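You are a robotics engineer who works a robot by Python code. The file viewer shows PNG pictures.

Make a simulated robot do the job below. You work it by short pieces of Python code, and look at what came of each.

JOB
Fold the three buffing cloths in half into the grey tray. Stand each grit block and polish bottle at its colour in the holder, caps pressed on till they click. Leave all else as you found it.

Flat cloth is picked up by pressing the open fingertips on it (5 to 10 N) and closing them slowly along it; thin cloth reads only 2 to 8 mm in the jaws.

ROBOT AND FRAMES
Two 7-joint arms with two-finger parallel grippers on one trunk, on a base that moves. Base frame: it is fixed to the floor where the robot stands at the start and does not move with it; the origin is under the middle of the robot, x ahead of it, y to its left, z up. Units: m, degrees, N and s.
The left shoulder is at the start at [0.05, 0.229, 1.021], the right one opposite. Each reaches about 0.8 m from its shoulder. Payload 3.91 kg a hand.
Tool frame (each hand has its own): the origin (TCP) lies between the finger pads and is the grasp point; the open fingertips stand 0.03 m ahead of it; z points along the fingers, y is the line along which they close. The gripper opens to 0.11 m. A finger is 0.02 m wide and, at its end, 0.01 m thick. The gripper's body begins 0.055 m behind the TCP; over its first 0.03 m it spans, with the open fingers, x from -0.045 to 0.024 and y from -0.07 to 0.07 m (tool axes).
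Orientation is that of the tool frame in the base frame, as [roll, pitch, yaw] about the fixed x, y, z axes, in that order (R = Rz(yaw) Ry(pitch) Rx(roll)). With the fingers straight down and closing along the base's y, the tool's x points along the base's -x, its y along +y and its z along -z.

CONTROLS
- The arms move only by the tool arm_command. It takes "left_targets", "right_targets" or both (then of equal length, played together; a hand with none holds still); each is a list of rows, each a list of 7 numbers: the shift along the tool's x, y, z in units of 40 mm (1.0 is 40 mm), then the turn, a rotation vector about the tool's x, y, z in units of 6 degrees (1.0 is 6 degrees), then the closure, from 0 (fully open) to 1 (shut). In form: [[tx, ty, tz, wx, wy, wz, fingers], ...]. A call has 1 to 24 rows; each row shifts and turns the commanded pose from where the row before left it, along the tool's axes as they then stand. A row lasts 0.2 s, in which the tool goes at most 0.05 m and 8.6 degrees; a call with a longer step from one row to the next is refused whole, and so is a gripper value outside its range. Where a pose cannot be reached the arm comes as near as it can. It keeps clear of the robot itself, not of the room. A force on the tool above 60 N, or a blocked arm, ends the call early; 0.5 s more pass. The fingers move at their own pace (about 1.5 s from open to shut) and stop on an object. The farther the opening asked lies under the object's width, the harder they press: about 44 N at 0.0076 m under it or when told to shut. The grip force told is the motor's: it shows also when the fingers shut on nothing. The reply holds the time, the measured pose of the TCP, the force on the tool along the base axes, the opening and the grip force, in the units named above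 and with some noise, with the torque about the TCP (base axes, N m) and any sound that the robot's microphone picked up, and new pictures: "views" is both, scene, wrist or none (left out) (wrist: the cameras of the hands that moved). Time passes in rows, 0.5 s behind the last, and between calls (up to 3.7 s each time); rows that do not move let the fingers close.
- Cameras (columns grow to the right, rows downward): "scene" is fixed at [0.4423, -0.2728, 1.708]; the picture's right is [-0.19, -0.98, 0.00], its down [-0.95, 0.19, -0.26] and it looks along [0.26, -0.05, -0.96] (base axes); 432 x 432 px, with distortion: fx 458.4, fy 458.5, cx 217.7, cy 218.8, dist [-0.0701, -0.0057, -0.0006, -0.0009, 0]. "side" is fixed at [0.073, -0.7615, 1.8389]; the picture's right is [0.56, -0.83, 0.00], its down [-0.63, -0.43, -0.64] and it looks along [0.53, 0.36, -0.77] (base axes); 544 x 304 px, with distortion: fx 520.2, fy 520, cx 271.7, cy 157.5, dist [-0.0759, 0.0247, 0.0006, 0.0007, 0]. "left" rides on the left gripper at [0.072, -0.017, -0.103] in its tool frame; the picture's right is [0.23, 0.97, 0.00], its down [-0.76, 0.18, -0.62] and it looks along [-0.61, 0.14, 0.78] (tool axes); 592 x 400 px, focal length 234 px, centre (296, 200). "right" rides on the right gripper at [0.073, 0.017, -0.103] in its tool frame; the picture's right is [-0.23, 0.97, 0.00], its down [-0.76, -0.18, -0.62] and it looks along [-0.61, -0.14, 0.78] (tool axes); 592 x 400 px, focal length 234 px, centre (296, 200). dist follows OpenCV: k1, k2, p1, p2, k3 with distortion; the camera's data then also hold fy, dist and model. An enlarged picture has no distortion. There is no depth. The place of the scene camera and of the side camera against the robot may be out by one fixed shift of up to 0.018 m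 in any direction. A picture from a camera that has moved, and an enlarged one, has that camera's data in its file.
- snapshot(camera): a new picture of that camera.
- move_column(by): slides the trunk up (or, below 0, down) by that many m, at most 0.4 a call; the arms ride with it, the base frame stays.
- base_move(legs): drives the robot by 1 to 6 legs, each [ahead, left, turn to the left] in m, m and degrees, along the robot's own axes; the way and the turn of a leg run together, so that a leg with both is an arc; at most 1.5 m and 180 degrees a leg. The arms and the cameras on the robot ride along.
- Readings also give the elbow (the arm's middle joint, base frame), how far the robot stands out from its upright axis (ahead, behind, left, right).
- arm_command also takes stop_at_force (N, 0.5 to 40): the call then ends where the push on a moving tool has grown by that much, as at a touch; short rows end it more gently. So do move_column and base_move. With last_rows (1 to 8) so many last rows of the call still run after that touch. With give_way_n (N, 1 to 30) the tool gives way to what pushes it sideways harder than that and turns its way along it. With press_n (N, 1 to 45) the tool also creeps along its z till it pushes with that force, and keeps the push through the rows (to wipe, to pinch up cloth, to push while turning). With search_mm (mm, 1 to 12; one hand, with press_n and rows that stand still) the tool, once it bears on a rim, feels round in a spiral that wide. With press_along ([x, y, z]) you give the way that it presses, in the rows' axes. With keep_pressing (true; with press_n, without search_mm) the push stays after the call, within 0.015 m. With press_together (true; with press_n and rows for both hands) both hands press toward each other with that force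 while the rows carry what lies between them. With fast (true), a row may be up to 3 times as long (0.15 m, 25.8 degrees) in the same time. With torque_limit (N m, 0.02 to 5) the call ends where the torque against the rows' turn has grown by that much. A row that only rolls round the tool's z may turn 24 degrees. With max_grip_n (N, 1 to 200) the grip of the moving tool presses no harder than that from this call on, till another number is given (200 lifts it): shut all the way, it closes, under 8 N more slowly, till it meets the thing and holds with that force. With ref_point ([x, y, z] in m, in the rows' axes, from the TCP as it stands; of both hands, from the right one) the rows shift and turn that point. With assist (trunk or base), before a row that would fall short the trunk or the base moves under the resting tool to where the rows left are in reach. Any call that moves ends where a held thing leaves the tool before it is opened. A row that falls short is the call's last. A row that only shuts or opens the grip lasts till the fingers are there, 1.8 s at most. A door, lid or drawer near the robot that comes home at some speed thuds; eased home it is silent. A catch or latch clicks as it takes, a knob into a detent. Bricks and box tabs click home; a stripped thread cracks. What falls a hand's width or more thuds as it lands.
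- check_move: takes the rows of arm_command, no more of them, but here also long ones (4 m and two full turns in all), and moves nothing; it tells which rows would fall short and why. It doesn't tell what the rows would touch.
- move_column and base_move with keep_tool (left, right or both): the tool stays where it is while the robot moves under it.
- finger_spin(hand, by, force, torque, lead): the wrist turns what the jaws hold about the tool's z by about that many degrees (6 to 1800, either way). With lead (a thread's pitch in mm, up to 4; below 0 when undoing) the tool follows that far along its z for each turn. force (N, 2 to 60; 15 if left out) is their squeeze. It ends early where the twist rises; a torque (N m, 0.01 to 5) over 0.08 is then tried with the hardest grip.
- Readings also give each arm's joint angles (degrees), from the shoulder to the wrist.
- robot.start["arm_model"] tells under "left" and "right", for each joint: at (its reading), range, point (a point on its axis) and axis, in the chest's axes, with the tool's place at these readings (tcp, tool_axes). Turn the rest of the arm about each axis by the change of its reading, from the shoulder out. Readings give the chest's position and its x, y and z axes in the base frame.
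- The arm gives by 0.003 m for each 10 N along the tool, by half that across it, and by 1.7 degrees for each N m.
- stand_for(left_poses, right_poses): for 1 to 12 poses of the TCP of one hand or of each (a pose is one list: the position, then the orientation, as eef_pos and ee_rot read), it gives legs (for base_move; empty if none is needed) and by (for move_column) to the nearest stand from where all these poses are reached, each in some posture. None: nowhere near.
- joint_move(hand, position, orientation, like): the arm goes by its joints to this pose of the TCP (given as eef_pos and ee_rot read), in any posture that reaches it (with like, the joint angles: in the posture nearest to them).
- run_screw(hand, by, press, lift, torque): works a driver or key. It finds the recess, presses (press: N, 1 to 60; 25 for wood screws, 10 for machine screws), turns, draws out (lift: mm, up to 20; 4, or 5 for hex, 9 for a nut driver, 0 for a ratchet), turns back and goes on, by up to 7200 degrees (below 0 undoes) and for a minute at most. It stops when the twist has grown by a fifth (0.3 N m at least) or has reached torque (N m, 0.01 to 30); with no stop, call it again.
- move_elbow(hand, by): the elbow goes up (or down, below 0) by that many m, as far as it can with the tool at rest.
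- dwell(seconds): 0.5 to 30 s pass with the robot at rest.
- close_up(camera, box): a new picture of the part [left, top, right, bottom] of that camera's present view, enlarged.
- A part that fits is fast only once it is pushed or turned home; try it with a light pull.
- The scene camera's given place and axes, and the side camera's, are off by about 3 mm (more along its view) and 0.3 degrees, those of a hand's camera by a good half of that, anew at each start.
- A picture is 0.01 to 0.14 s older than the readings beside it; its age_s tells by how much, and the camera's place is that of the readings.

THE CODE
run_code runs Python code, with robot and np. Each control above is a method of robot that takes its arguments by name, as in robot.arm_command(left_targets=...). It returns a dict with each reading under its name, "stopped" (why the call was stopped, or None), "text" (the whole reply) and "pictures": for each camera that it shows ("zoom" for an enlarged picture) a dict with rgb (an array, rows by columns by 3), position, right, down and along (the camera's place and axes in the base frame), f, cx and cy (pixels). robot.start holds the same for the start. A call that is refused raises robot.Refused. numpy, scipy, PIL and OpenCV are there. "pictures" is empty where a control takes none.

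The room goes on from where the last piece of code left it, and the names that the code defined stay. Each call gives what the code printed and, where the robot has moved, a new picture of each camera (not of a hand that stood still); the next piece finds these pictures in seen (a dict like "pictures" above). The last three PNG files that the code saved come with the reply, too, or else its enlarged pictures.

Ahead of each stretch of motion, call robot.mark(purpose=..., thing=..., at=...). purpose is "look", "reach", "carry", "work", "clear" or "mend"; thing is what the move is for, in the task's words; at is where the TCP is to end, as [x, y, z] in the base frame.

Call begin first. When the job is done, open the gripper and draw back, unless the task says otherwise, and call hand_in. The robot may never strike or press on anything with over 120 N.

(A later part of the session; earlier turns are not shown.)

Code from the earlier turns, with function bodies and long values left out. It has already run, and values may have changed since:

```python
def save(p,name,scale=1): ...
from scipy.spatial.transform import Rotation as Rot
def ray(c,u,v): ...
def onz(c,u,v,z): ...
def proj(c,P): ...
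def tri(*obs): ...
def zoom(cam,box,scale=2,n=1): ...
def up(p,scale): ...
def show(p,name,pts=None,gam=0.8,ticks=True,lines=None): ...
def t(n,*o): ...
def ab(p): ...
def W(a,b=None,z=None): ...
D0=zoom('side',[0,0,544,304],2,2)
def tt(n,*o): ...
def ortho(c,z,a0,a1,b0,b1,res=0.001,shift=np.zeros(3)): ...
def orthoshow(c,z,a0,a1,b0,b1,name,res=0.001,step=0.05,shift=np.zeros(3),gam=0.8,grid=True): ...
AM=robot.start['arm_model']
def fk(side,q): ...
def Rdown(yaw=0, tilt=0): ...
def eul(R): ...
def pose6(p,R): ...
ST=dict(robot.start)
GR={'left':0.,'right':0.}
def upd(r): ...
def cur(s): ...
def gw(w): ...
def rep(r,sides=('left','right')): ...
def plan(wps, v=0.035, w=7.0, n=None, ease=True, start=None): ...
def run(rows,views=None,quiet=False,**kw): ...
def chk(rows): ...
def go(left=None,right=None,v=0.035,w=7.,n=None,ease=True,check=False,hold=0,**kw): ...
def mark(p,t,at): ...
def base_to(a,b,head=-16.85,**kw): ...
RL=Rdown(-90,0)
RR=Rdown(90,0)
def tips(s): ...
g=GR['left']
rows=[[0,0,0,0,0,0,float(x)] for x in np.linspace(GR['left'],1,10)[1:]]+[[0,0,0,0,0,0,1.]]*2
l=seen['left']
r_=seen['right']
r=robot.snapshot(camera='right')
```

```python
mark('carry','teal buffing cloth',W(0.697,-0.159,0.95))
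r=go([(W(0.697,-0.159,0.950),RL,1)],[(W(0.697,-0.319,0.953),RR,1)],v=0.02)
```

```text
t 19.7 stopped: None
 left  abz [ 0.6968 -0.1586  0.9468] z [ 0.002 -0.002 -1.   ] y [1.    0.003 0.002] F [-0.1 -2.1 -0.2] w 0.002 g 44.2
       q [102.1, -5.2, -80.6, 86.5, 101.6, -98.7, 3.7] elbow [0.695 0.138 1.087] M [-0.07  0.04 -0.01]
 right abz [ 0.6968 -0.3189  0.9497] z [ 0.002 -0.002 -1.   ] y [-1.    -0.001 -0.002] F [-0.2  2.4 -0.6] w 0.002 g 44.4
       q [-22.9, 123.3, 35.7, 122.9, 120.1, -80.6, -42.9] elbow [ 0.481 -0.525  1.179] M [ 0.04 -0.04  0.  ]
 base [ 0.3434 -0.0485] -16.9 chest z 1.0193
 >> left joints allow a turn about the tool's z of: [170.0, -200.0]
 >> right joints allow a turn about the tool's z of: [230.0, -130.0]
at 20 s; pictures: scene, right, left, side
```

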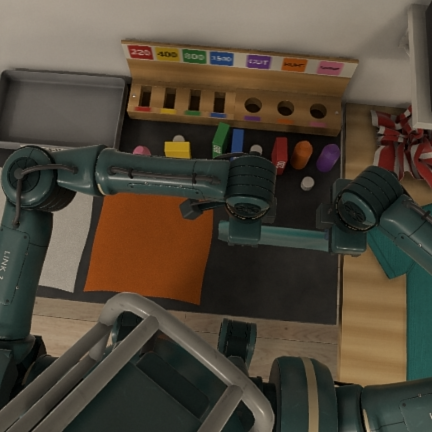

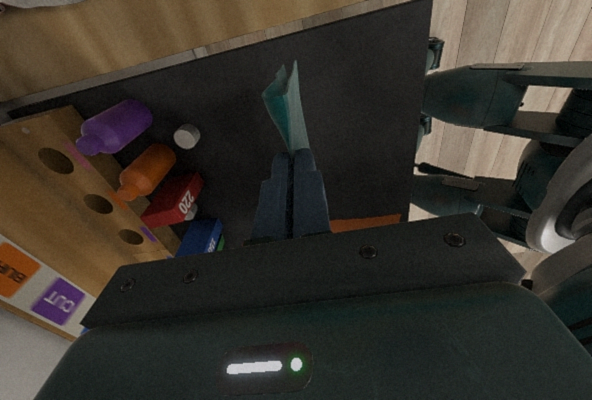

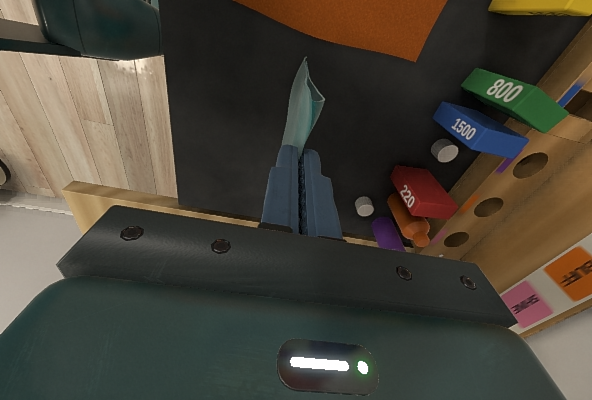

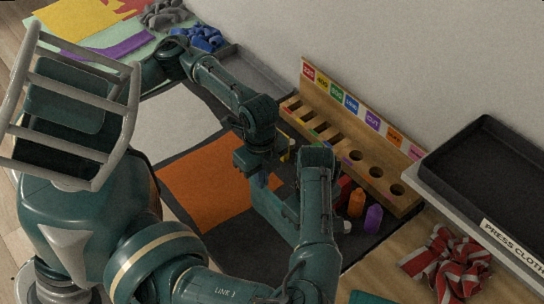

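```python
def tipP(a,b,z,R):return W(a,b,z)-0.03*R[:,2]
def pair(a,bc,z,tilt,g,h=0.078,dz=0.0,da=0.0):
    Rl=Rdown(-90,tilt);Rr=Rdown(90,tilt)
    return (tipP(a,bc+h,z,Rl),Rl,g),(tipP(a+da,bc-h,z+dz,Rr),Rr,g)
def gop(pairs,**kw):return go([p[0] for p in pairs],[p[1] for p in pairs],**kw)
mark('carry','teal buffing cloth',tipP(0.923,0.35,0.775,Rdown(-90,20)))
r=base_to(0.35,0.19)
P1=[pair(0.78,0.2,0.925,8,1),pair(0.93,0.272,0.925,25,1),pair(1.02,0.272,0.90,35,1)]
r=gop(P1,v=0.028,check=True)
```

```text
t 22.8 stopped: None
 left  abz [0.7034 0.0809 0.9463] z [ 0.002 -0.002 -1.   ] y [1.    0.004 0.002] F [ 0.2 -2.  -0.2] w 0.002 g 44.4
       q [102.1, -5.1, -80.7, 86.5, 101.5, -98.7, 3.7] elbow [0.702 0.377 1.087] M [-0.08  0.05  0.  ]
 right abz [ 0.7028 -0.0798  0.9499] z [ 0.002  0.    -1.   ] y [-1.    -0.003 -0.002] F [0.  2.4 0. ] w 0.002 g 44.0
       q [-22.9, 123.3, 35.7, 122.9, 120.2, -80.7, -42.9] elbow [ 0.488 -0.286  1.179] M [ 0.03 -0.    0.01]
 base [0.3558 0.1975] -16.7 chest z 1.0191
check: 18 rows; right hand would fall short: row 8, 9, 10, 11, 12, 13, 14, 15, 16 (row 8: joint 1, 2 at its end (1 is at the shoulder); short by 0.021 m and 1.0 degrees; another posture of the arm reaches the last pose; with assist the robot looks for a place from which the rows are in reach)
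at 23 s; pictures: scene, right, left, side
```

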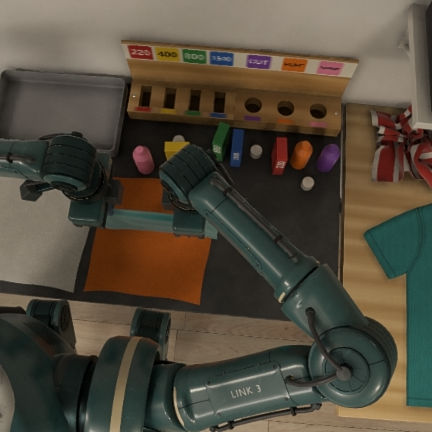

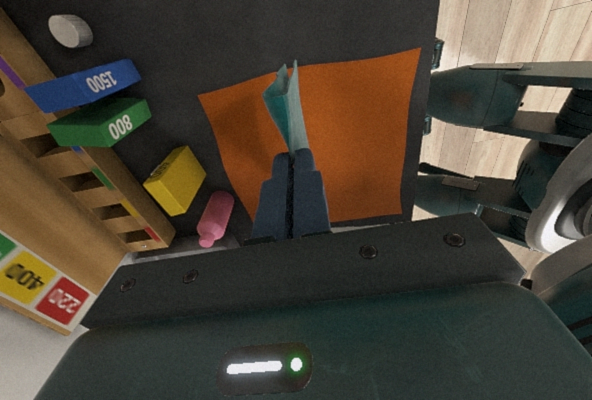

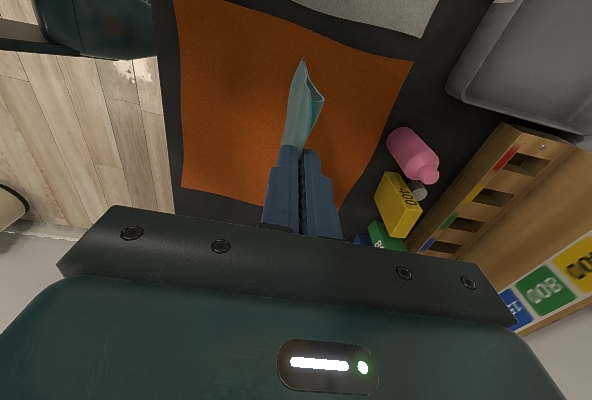

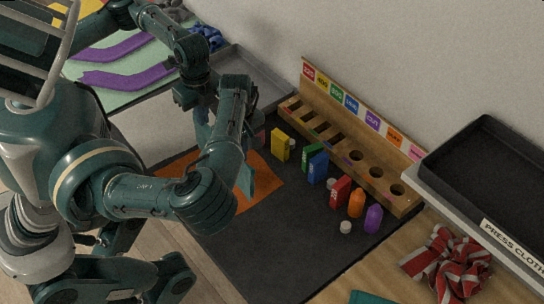

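```python
from scipy.optimize import least_squares
def chestT(a,b,h,z):
    R=Rot.from_euler('z',h-16.85,degrees=True).as_matrix();return W(a,b,z),R
def ik(side,p,R,ch,q0,marg=4,wq=0.0003):
    lo,hi=np.array(AM[side]['range']).T;lo=lo+marg;hi=hi-marg
    pc=ch[1].T@(p-ch[0]);Rc=ch[1].T@R;q0=np.clip(q0,lo+.01,hi-.01)
    def f(q):
        P,Q,_=fk(side,q);return np.r_[P-pc,0.2*Rot.from_matrix(Q.T@Rc).as_rotvec(),wq*np.radians(q-q0)]
    s=least_squares(f,q0,bounds=(lo,hi),x_scale=57.,max_nfev=40)
    return s.x,np.linalg.norm(s.fun[:6])
path=[pair(0.93,0.272,0.925,30,1),pair(1.02,0.272,0.89,40,1),pair(0.97,0.272,0.825,30,1),pair(0.923,0.272,0.775,20,1)]
qR=np.array([-60,140,20,90,100,-60,-40.]);qL=np.array(ST['left_joint angles'])
import itertools,time
t0=time.time();res=[]
for a,b,h,z in itertools.product((0.38,0.41),(0.26,0.32,0.38),(0,10,20),(0.96,)):
    ch=chestT(a,b,h,z);e=[]
    for pl,pr in path[1::2]:
        e.append(ik('left',pl[0],pl[1],ch,qL)[1]);e.append(ik('right',pr[0],pr[1],ch,qR)[1])
    print(a,b,h,z,np.round(e,3))
print(time.time()-t0)
s=seen['scene'];d=seen['side']
print('casters',[ab(onz(s,u,v,z)) for u,v in((50,302),(150,312)) for z in (0.1,0.2)])
show(up(d,2),'d.png')
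```

```text
0.38 0.26 0 0.96 [0.    0.076 0.    0.072]
0.38 0.26 10 0.96 [0.    0.013 0.    0.013]
0.38 0.26 20 0.96 [0. 0. 0. 0.]
0.38 0.32 0 0.96 [0.    0.038 0.    0.034]
0.38 0.32 10 0.96 [0. 0. 0. 0.]
0.38 0.32 20 0.96 [0. 0. 0. 0.]
0.38 0.38 0 0.96 [0.    0.004 0.    0.   ]
0.38 0.38 10 0.96 [0. 0. 0. 0.]
0.38 0.38 20 0.96 [0.026 0.    0.008 0.   ]
0.41 0.26 0 0.96 [0.    0.063 0.    0.061]
0.41 0.26 10 0.96 [0.    0.003 0.    0.006]
0.41 0.26 20 0.96 [0. 0. 0. 0.]
0.41 0.32 0 0.96 [0.    0.024 0.    0.022]
0.41 0.32 10 0.96 [0. 0. 0. 0.]
0.41 0.32 20 0.96 [0. 0. 0. 0.]
0.41 0.38 0 0.96 [0. 0. 0. 0.]
0.41 0.38 10 0.96 [0. 0. 0. 0.]
0.41 0.38 20 0.96 [0.011 0.    0.    0.   ]
2.6806256771087646
casters [array([0.5814, 0.465 , 0.1   ]), array([0.5764, 0.4278, 0.2   ]), array([0.5841, 0.1103, 0.1   ]), array([0.579 , 0.0952, 0.2   ])]
at 23 s; pictures: d.png
```

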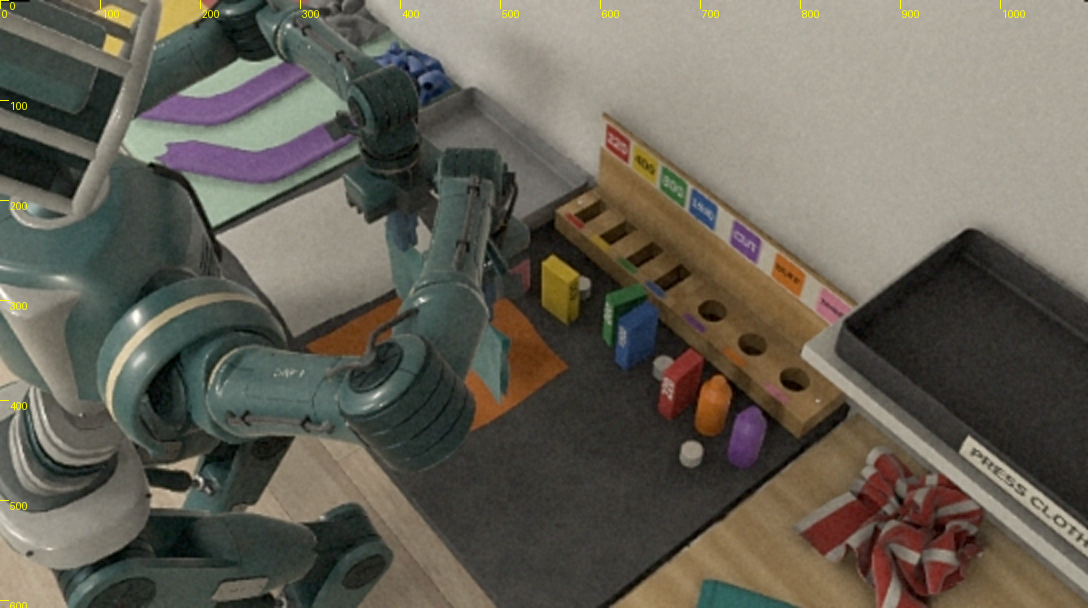

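```python
d2=up(d,2)
tt('knee R',(s,150,322),(d2,355,545))
for a in (0.52,0.54):
    for u,v in((128,150),(160,186)):
        o,dd=ray(D0,u,v);k=(a-ab(o)[0])/ab(dd)[0];print('handle',ab(o+k*dd))
for a,b,h,z in ((0.38,0.30,14,1.02),(0.37,0.28,18,1.02),(0.38,0.30,18,1.02),(0.38,0.27,22,1.02)):
    ch=chestT(a,b,h,z);print(a,b,h,z)
    for pl,pr in path:
        ql,el=ik('left',pl[0],pl[1],ch,qL);qr,er=ik('right',pr[0],pr[1],ch,np.array([-45,125,27,110,100,-60,-35.]),wq=0.001)
        print('  ',ql.round(),round(el,3),qr.round(),round(er,3))
show(up(robot.start['pictures']['left'],2),'l.png')
```

```text
knee R                 [0.5405 0.0635 0.388 ] [0.0013, 0.0013]
handle [0.52   0.4916 0.9132]
handle [0.52   0.3845 0.9228]
handle [0.54   0.5962 0.8325]
handle [0.54   0.4797 0.843 ]
0.38 0.3 14 1.02
   [104.   4. -90.  80.  77. -80. -25.] 0.0 [-35. 141.  40. 114.  93. -59. -12.] 0.0
   [ 98.  -3. -94.  64.  65. -66. -30.] 0.0 [-49. 143.  41. 103.  74. -51.  -6.] 0.0
   [ 93.  -0. -95.  71.  68. -71. -28.] 0.0 [-52. 142.  39. 108.  78. -51.  -5.] 0.0
   [ 89.   1. -96.  74.  73. -74. -27.] 0.0 [-56. 142.  38. 111.  84. -50.  -6.] 0.0
0.37 0.28 18 1.02
   [104.   0. -91.  75.  78. -77. -31.] 0.0 [-34. 139.  38. 114.  92. -60. -10.] 0.0
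   [ 99.  -8. -98.  56.  72. -61. -36.] 0.0 [-47. 141.  38. 104.  74. -52.  -4.] 0.0
   [ 94.  -4. -97.  64.  72. -67. -34.] 0.0 [-51. 141.  37. 108.  78. -52.  -3.] 0.0
   [ 87.  -3. -94.  68.  73. -74. -34.] 0.0 [-55. 141.  36. 111.  84. -50.  -4.] 0.0
0.38 0.3 18 1.02
   [104.  -2. -91.  75.  78. -78. -28.] 0.0 [-32. 135.  37. 118.  91. -61. -10.] 0.0
   [100.  -9. -98.  57.  71. -62. -33.] 0.0 [-45. 137.  37. 107.  72. -53.  -5.] 0.0
   [ 94.  -6. -97.  65.  71. -68. -31.] 0.0 [-49. 136.  36. 112.  76. -53.  -3.] 0.0
   [ 89.  -5. -95.  69.  73. -74. -31.] 0.0 [-53. 137.  34. 114.  81. -51.  -4.] 0.0
0.38 0.27 22 1.02
   [104.  -2. -90.  74.  79. -76. -33.] 0.0 [-30. 135.  36. 119.  91. -63.  -6.] 0.0
   [ 99. -11. -97.  55.  72. -60. -38.] 0.0 [-44. 136.  37. 109.  71. -56.  -1.] 0.0
   [ 94.  -8. -97.  63.  72. -66. -36.] 0.0 [-48. 135.  35. 114.  75. -55.   1.] 0.0
   [ 89.  -6. -97.  67.  76. -71. -36.] 0.0 [-52. 136.  34. 116.  80. -53.   0.] 0.0
at 23 s; pictures: l.png
```

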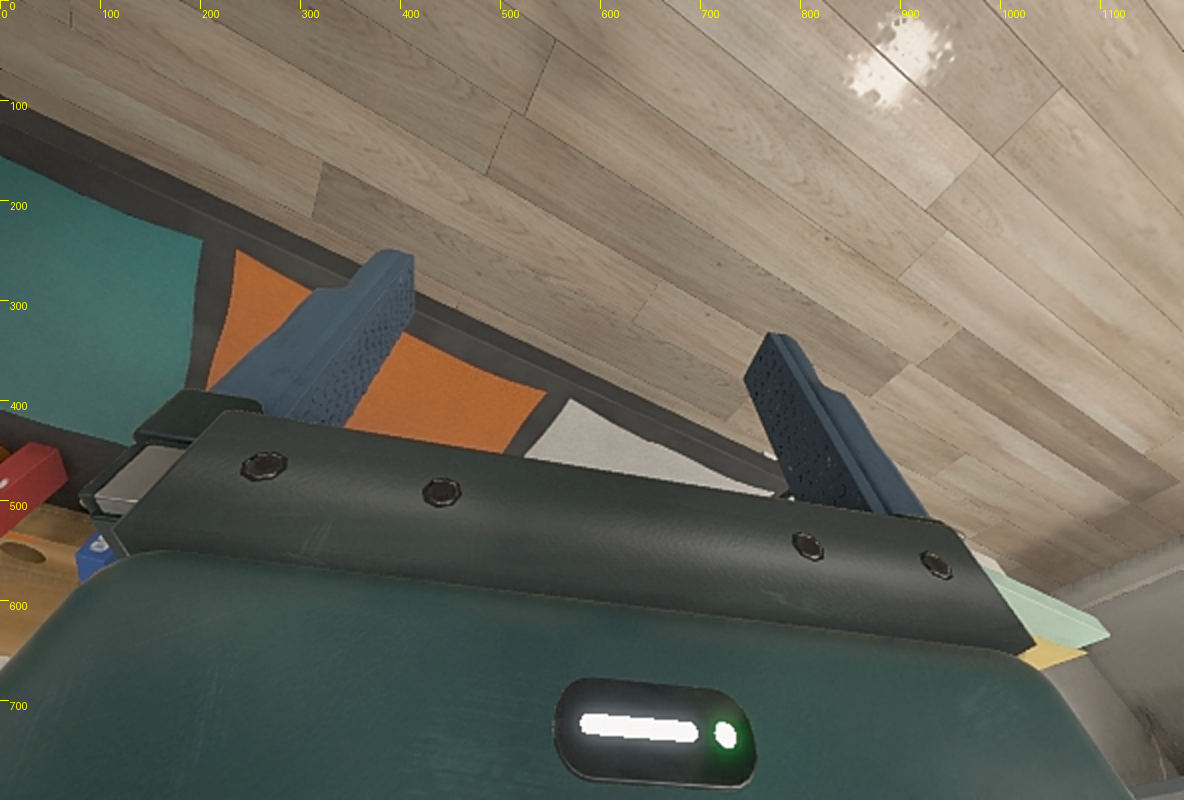

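```python
r=base_to(0.372,0.292,-16.85+18)
P1=[pair(0.92,0.272,0.925,25,1),pair(1.022,0.272,0.895,35,1)]
P2=[pair(0.972,0.272,0.83,30,1),pair(0.923,0.272,0.778,20,1)]
r=gop(P1+P2,v=0.028,check=True)
```

```text
t 24.7 stopped: None
 left  abz [0.738  0.2871 0.9464] z [ 0.002 -0.001 -1.   ] y [0.951 0.308 0.002] F [ 0.  -0.8  0. ] w 0.002 g 44.4
       q [102.1, -5.2, -80.7, 86.4, 101.5, -98.7, 3.6] elbow [0.646 0.569 1.087] M [-0.07 -0.03 -0.04]
 right abz [0.7863 0.1349 0.9501] z [ 0.002 -0.001 -1.   ] y [-0.952 -0.307 -0.002] F [-0.7  1.2 -0.4] w 0.002 g 44.4
       q [-22.9, 123.3, 35.7, 122.9, 120.2, -80.6, -42.8] elbow [ 0.645 -0.127  1.179] M [ 0.03 -0.02 -0.03]
 base [0.3679 0.2916] 1.0 chest z 1.0194
check: 17 rows; every row is in reach
at 25 s; pictures: scene, right, left, side
```

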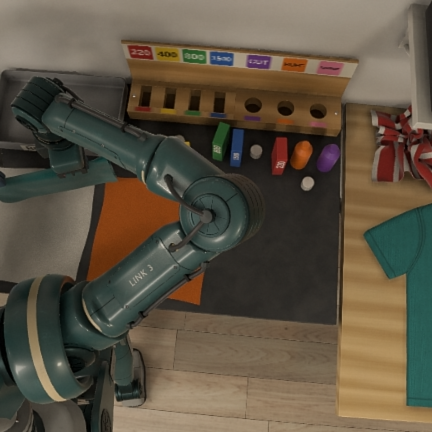

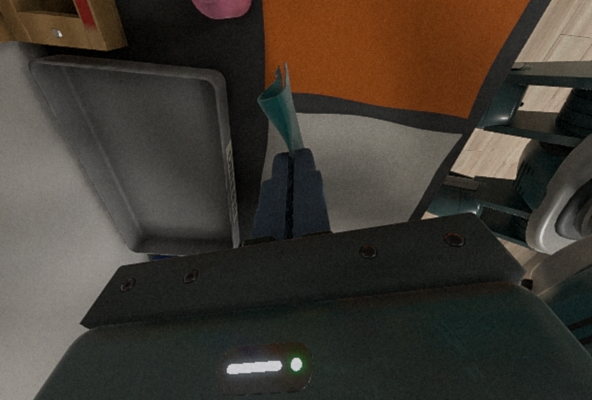

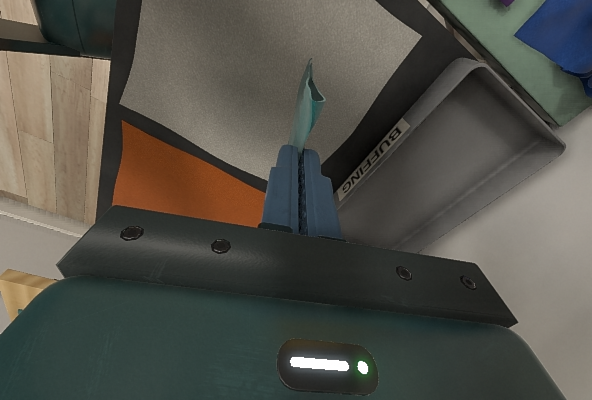

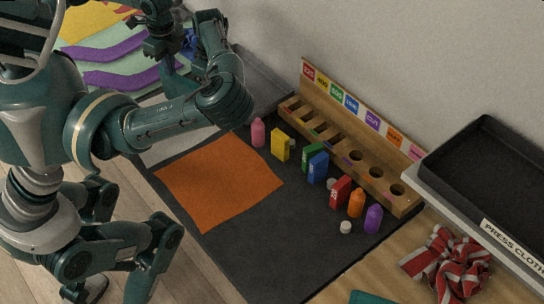

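```python
l=seen['left'];r_=seen['right']
for n,c,z,pts in (('L near',l,.792,[(440,95),(380,180)]),('L left',l,.792,[(500,77),(550,125)]),('L far',l,.792,[(545,167),(450,232)]),('R near',r_,.796,[(216,100),(228,200)]),('R right',r_,.796,[(60,63),(190,76)]),('R far',r_,.796,[(40,90),(110,220)])):
    for u,v in pts:print(n,u,v,ab(onz(c,u,v,z)))
rim=[W(a,b,.793) for a,b in((.870,.127),(.870,.418),(1.05,.418),(1.05,.127),(.870,.127))]
show(up(l,2),'l.png',lines=[rim]);show(up(r_,2),'r.png',lines=[rim])
```

```text
L near 440 95 [0.8621 0.3711 0.792 ]
L near 380 180 [0.8837 0.2607 0.792 ]
L left 500 77 [0.8988 0.4129 0.792 ]
L left 550 125 [0.9947 0.414  0.792 ]
L far 545 167 [1.0489 0.3833 0.792 ]
L far 450 232 [1.0488 0.2448 0.792 ]
R near 216 100 [0.8716 0.138  0.796 ]
R near 228 200 [0.8722 0.2724 0.796 ]
R right 60 63 [1.0166 0.116  0.796 ]
R right 190 76 [0.8943 0.1172 0.796 ]
R far 40 90 [1.0501 0.143  0.796 ]
R far 110 220 [1.0534 0.3262 0.796 ]
at 25 s; pictures: l.png, r.png
```

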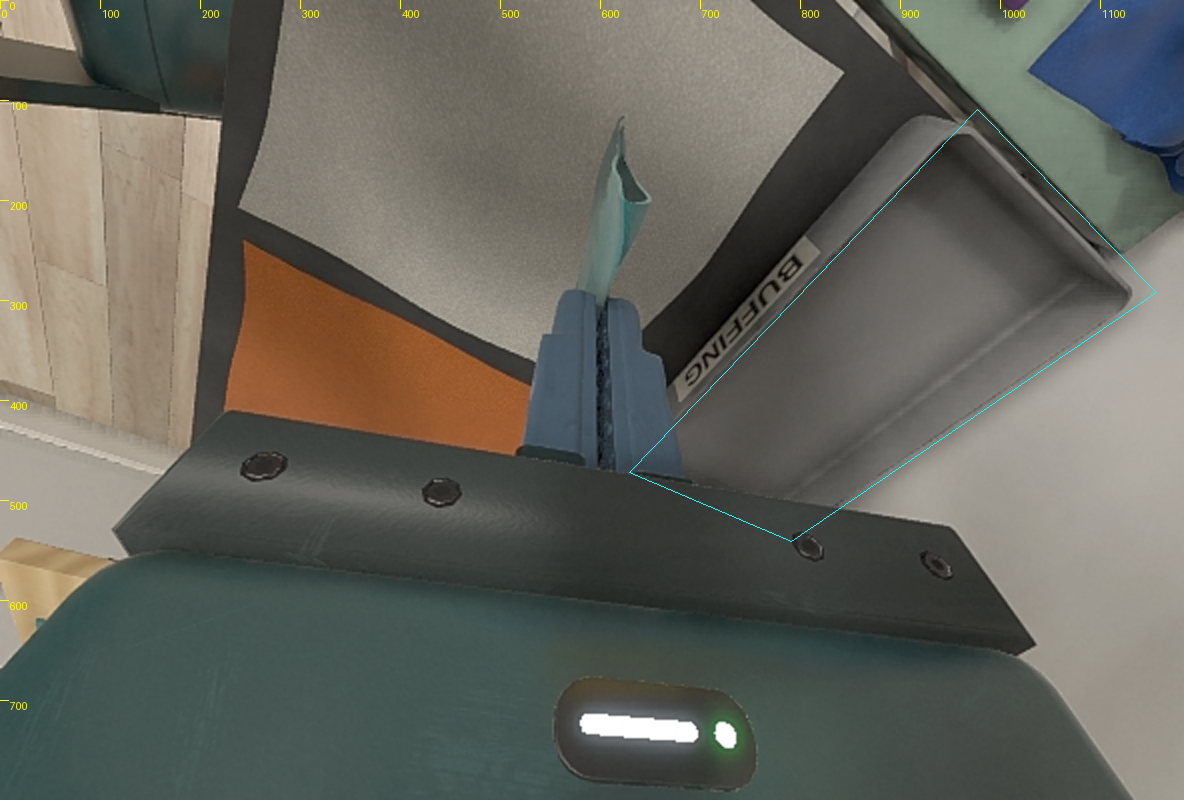

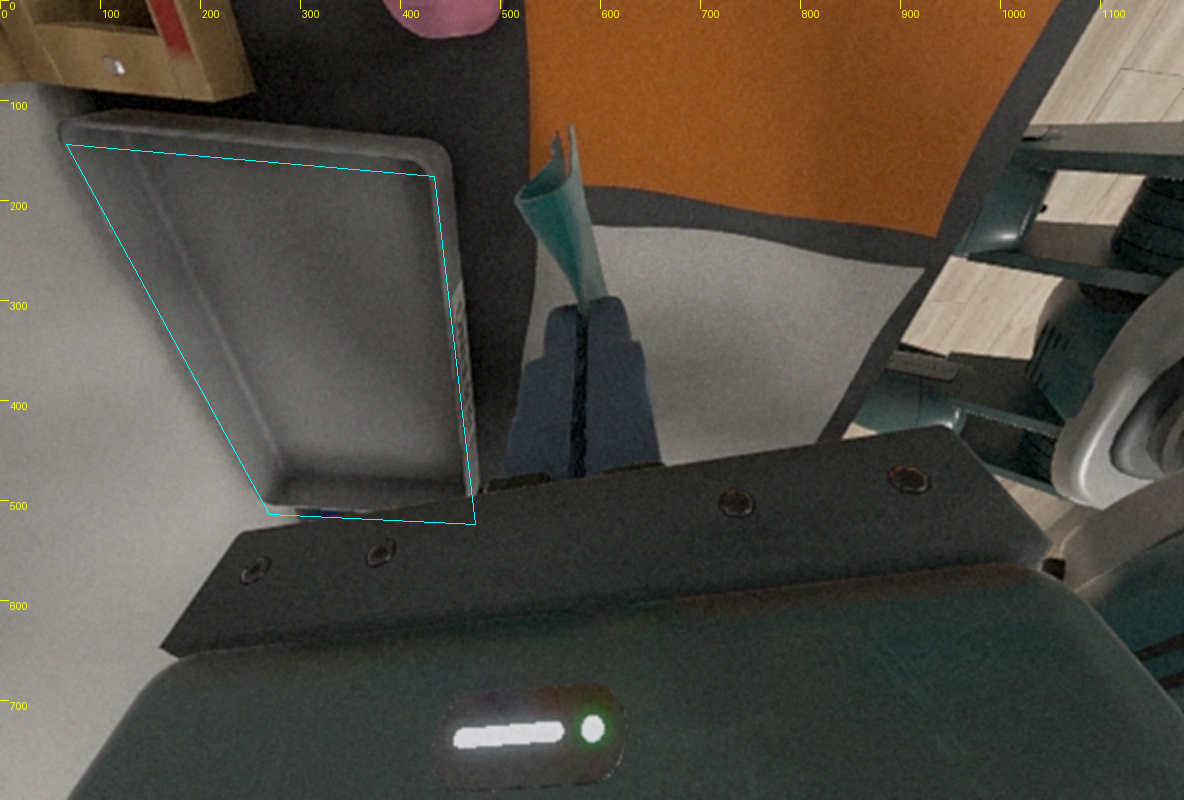

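```python
BC=0.267
mark('carry','teal buffing cloth',tipP(0.92,BC+.078,0.778,Rdown(-90,20)))
P1=[pair(0.91,BC,0.925,22,1,dz=.003),pair(1.015,BC,0.89,35,1,dz=.003)]
r=gop(P1,v=0.024,w=5)
show(up(robot.snapshot(camera='left')['pictures']['left'],2),'l.png');show(up(robot.snapshot(camera='right')['pictures']['right'],2),'r.png')
```

```text
t 28.2 stopped: None
 left  abz [0.9977 0.3455 0.9147] z [ 0.575  0.007 -0.818] y [ 0.818 -0.002  0.575] F [ 0.8 -1.9  0.7] w 0.002 g 44.3
       q [96.4, -12.4, -90.2, 47.9, 70.5, -68.0, -43.1] elbow [0.654 0.532 1.053] M [0.23 0.17 0.16]
 right abz [0.9973 0.1894 0.9172] z [ 0.578  0.003 -0.816] y [-0.816 -0.004 -0.578] F [-0.6 -0.4 -0.8] w 0.002 g 44.0
       q [-46.1, 139.2, 38.6, 101.4, 82.5, -53.3, -13.7] elbow [ 0.722 -0.039  1.176] M [ 0.05 -0.09  0.05]
 base [0.368  0.2919] 1.0 chest z 1.0196
 >> left joints allow a turn about the tool's z of: [130.0, -220.0]
 >> right joints allow a turn about the tool's z of: [190.0, -160.0]
at 29 s; pictures: scene, right, left, side, l.png, r.png
```

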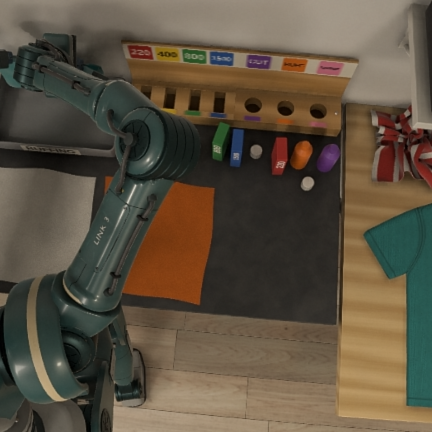

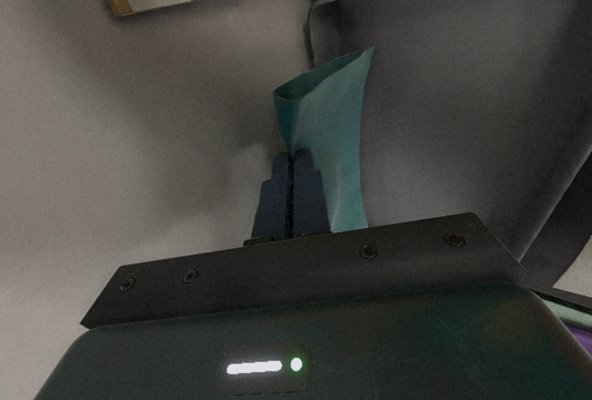

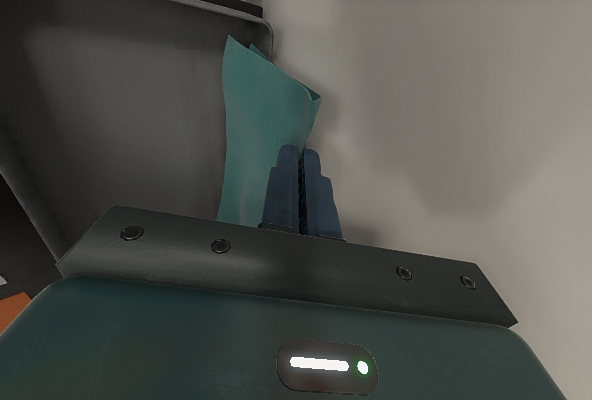

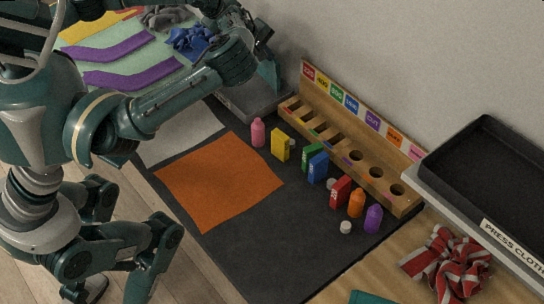

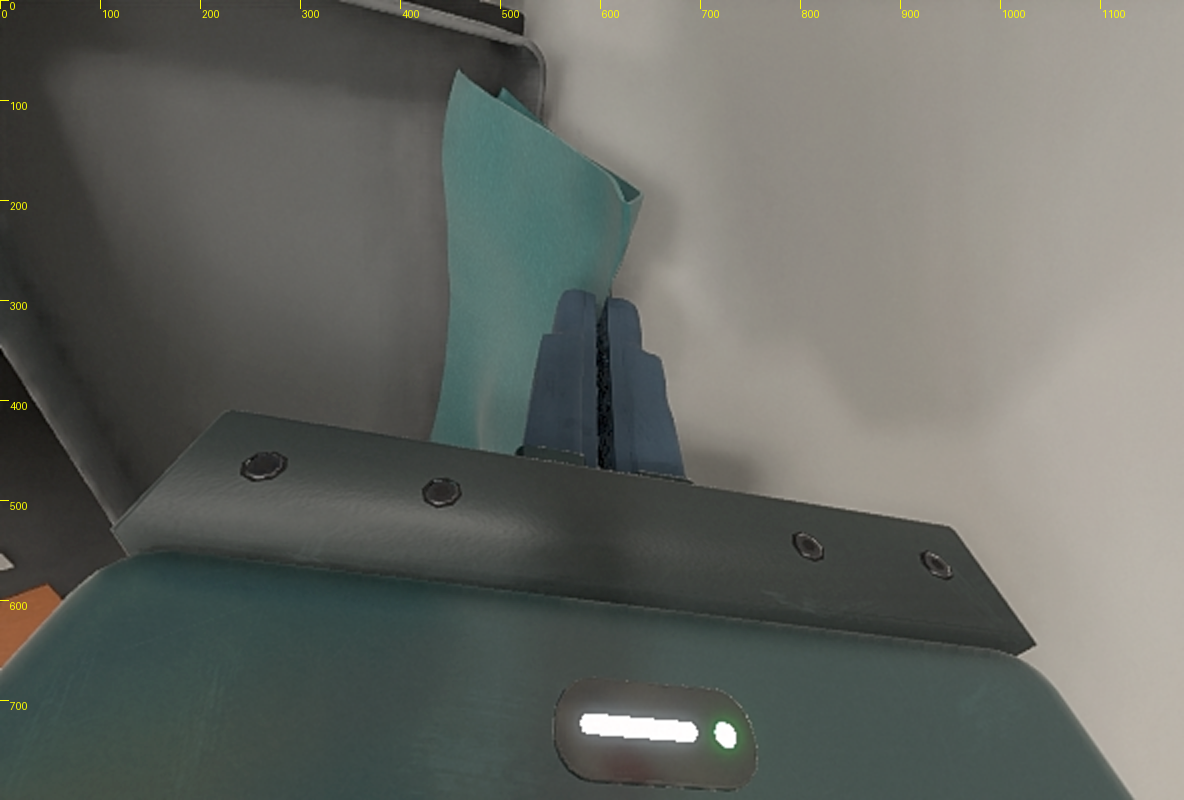

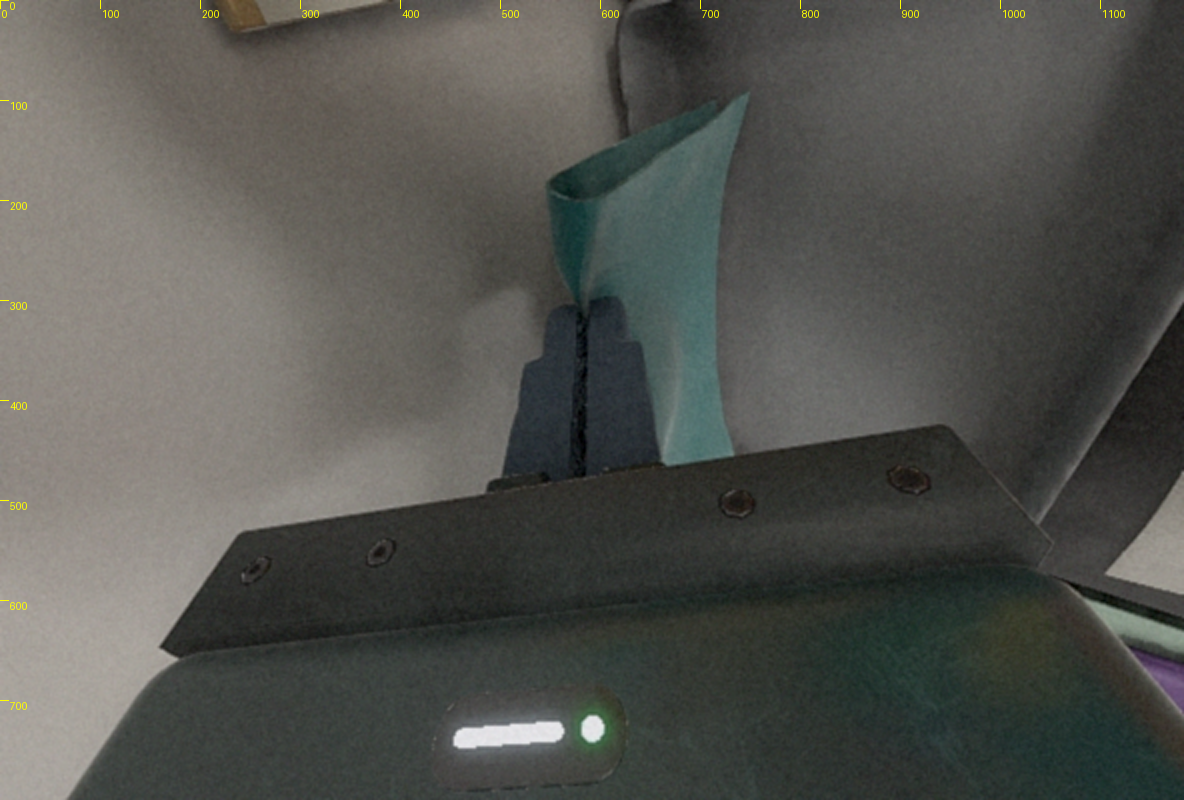

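```python
def onb(c,u,v,b):
    o,dd=ray(c,u,v);k=(b-ab(o)[1])/ab(dd)[1];return ab(o+k*dd)
print(onb(seen['left'],229,35,BC+.125),onb(seen['left'],251,44,BC+.12),onb(seen['right'],374,46,BC-.115),onb(seen['right'],357,50,BC-.12))
mark('work','teal buffing cloth',tipP(0.918,BC+.078,0.776,Rdown(-90,20)))
P2=[pair(1.003,BC,0.862,33,1,dz=.003),pair(0.962,BC,0.818,28,1,dz=.003),pair(0.918,BC,0.776,20,1,dz=.003)]
r=gop(P2,v=0.012,w=4)
show(up(robot.snapshot(camera='left')['pictures']['left'],2),'l.png');show(up(robot.snapshot(camera='right')['pictures']['right'],2),'r.png')
```

```text
[1.0206 0.392  0.761 ] [1.0477 0.387  0.7493] [1.0109 0.152  0.7692] [1.0093 0.147  0.806 ]
t 32.1 stopped: None
 left  abz [0.9076 0.3441 0.8045] z [ 0.344 -0.007 -0.939] y [0.939 0.002 0.344] F [ 0.8 -1.1  0. ] w 0.002 g 44.2
       q [88.1, -4.3, -94.4, 67.7, 73.2, -73.6, -32.6] elbow [0.651 0.576 1.008] M [0.15 0.05 0.06]
 right abz [0.9076 0.1887 0.8077] z [ 0.335 -0.004 -0.942] y [-0.942 -0.    -0.335] F [-0.2 -0.3 -0.6] w 0.002 g 43.9
       q [-53.5, 137.7, 35.9, 112.3, 83.7, -52.2, -6.3] elbow [ 0.738 -0.042  1.147] M [ 0.03 -0.11  0.03]
 base [0.368  0.2919] 1.0 chest z 1.0194
 >> left joints allow a turn about the tool's z of: [140.0, -230.0]
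 >> right joints allow a turn about the tool's z of: [180.0, -160.0]
at 32 s; pictures: scene, right, left, side, l.png, r.png
```

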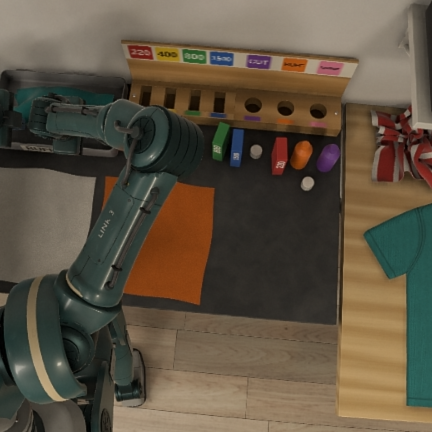

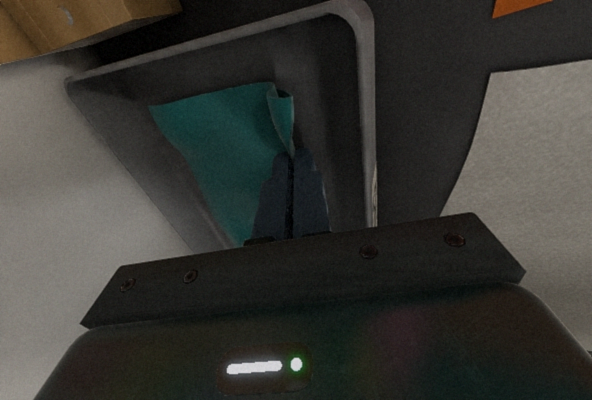

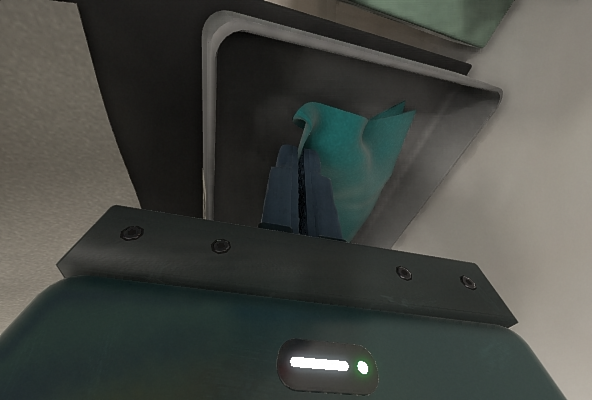

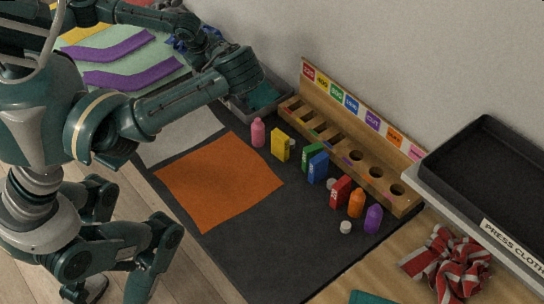

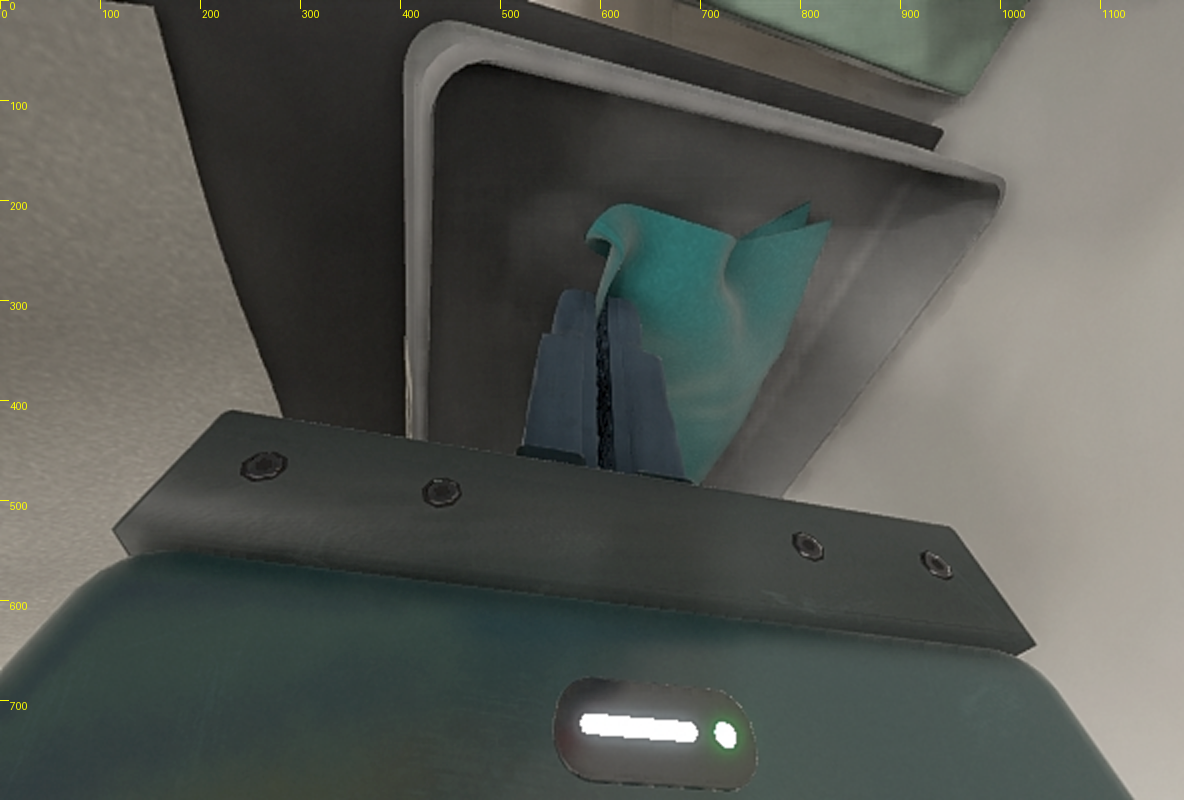

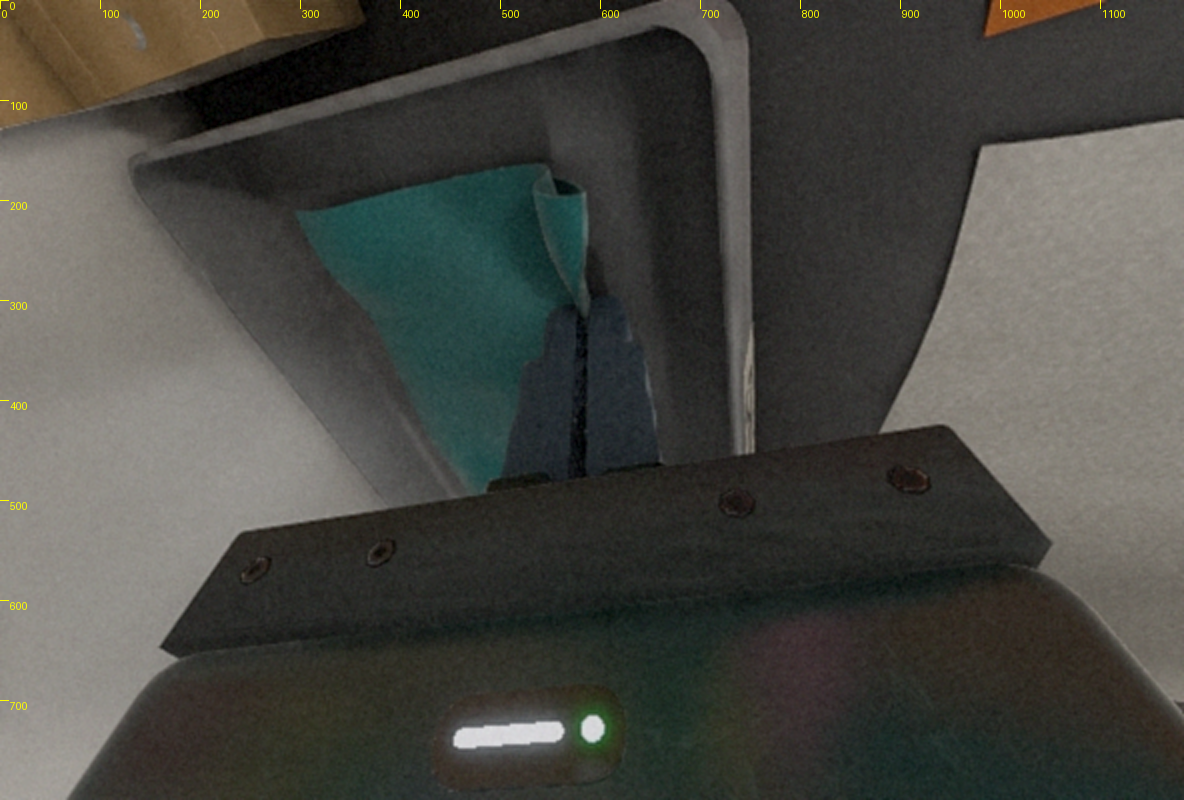

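```python
l=seen['left'];r_=seen['right']
print('hems',ab(onz(l,415,110,.764)),ab(onz(l,404,100,.762)),ab(onz(l,365,205,.764)),ab(onz(r_,148,105,.766)),ab(onz(r_,205,195,.766)))
print('near rim inner',ab(onz(l,216,100,.792)),ab(onz(l,214,200,.792)),ab(onz(r_,361,100,.795)),ab(onz(r_,366,200,.795)))
show(zoom('left',[270,80,440,250],1.5,3),'l.png',gam=0.6)
show(zoom('scene',[0,55,130,185],2,3),'s.png',gam=0.7)
```

```text
hems [1.0087 0.3817 0.764 ] [0.9959 0.3867 0.762 ] [1.011  0.2877 0.764 ] [1.0358 0.1437 0.766 ] [1.0321 0.2322 0.766 ]
near rim inner [0.8671 0.3818 0.792 ] [0.867  0.3276 0.792 ] [0.8737 0.1505 0.795 ] [0.8741 0.2057 0.795 ]
at 32 s; pictures: l.png, s.png
```

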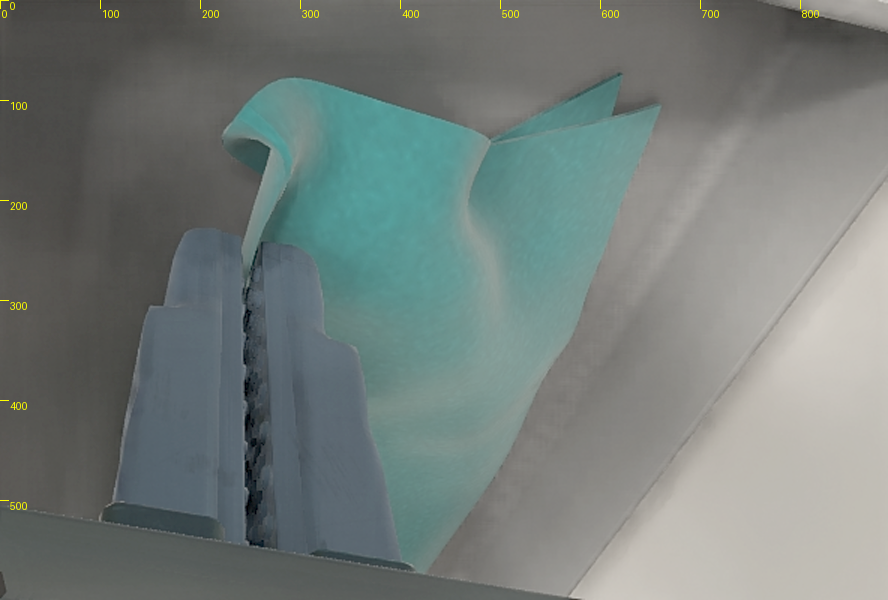

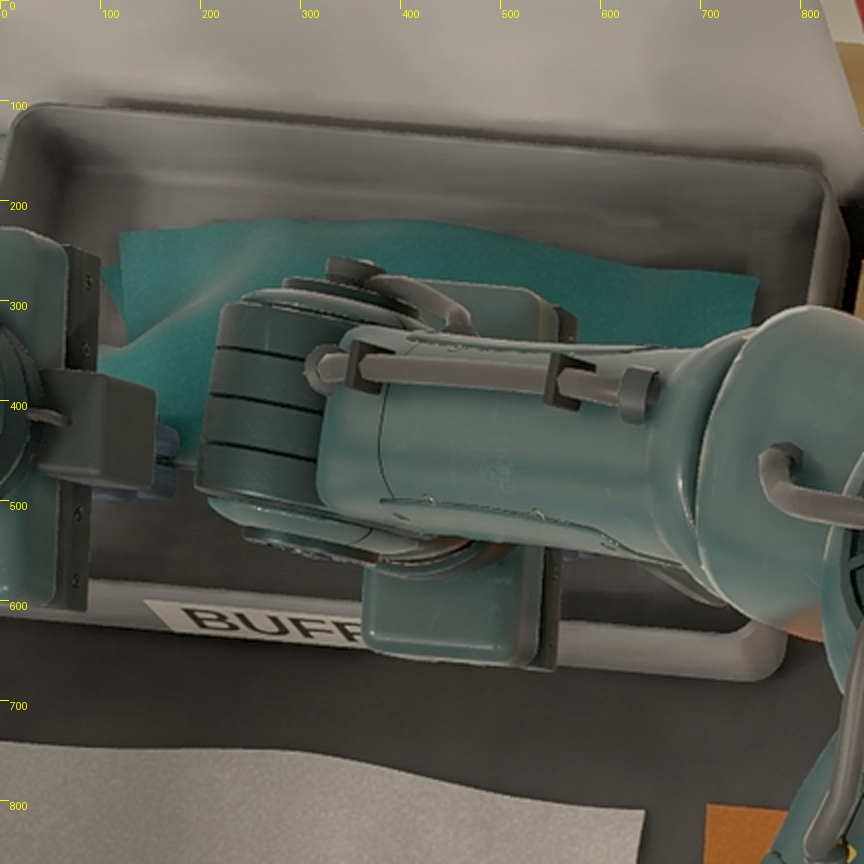

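```python
r=gop([pair(0.901,BC,0.772,17,1,h=0.079,dz=.003,da=0.007)],n=4)
show(zoom('left',[270,80,440,250],1.5,2),'l.png',gam=0.6)
```

```text
t 33.4 stopped: None
 left  abz [0.8922 0.3467 0.8005] z [ 0.287 -0.003 -0.958] y [0.958 0.002 0.287] F [ 0.7 -1.2  0.4] w 0.002 g 44.1
       q [87.7, -3.4, -93.9, 69.5, 75.3, -76.2, -32.6] elbow [0.65  0.582 1.006] M [0.16 0.04 0.04]
 right abz [0.8992 0.1888 0.8039] z [ 0.294  0.001 -0.956] y [-0.956  0.001 -0.294] F [-0.2 -0.2  0.5] w 0.002 g 44.1
       q [-53.9, 137.2, 36.2, 112.4, 86.5, -52.4, -8.1] elbow [ 0.738 -0.044  1.145] M [ 0.   -0.19  0.01]
 base [0.368  0.2919] 1.0 chest z 1.0194
 >> left joints allow a turn about the tool's z of: [140.0, -210.0]
 >> right joints allow a turn about the tool's z of: [180.0, -160.0]
at 33 s; pictures: scene, right, left, side, l.png
```

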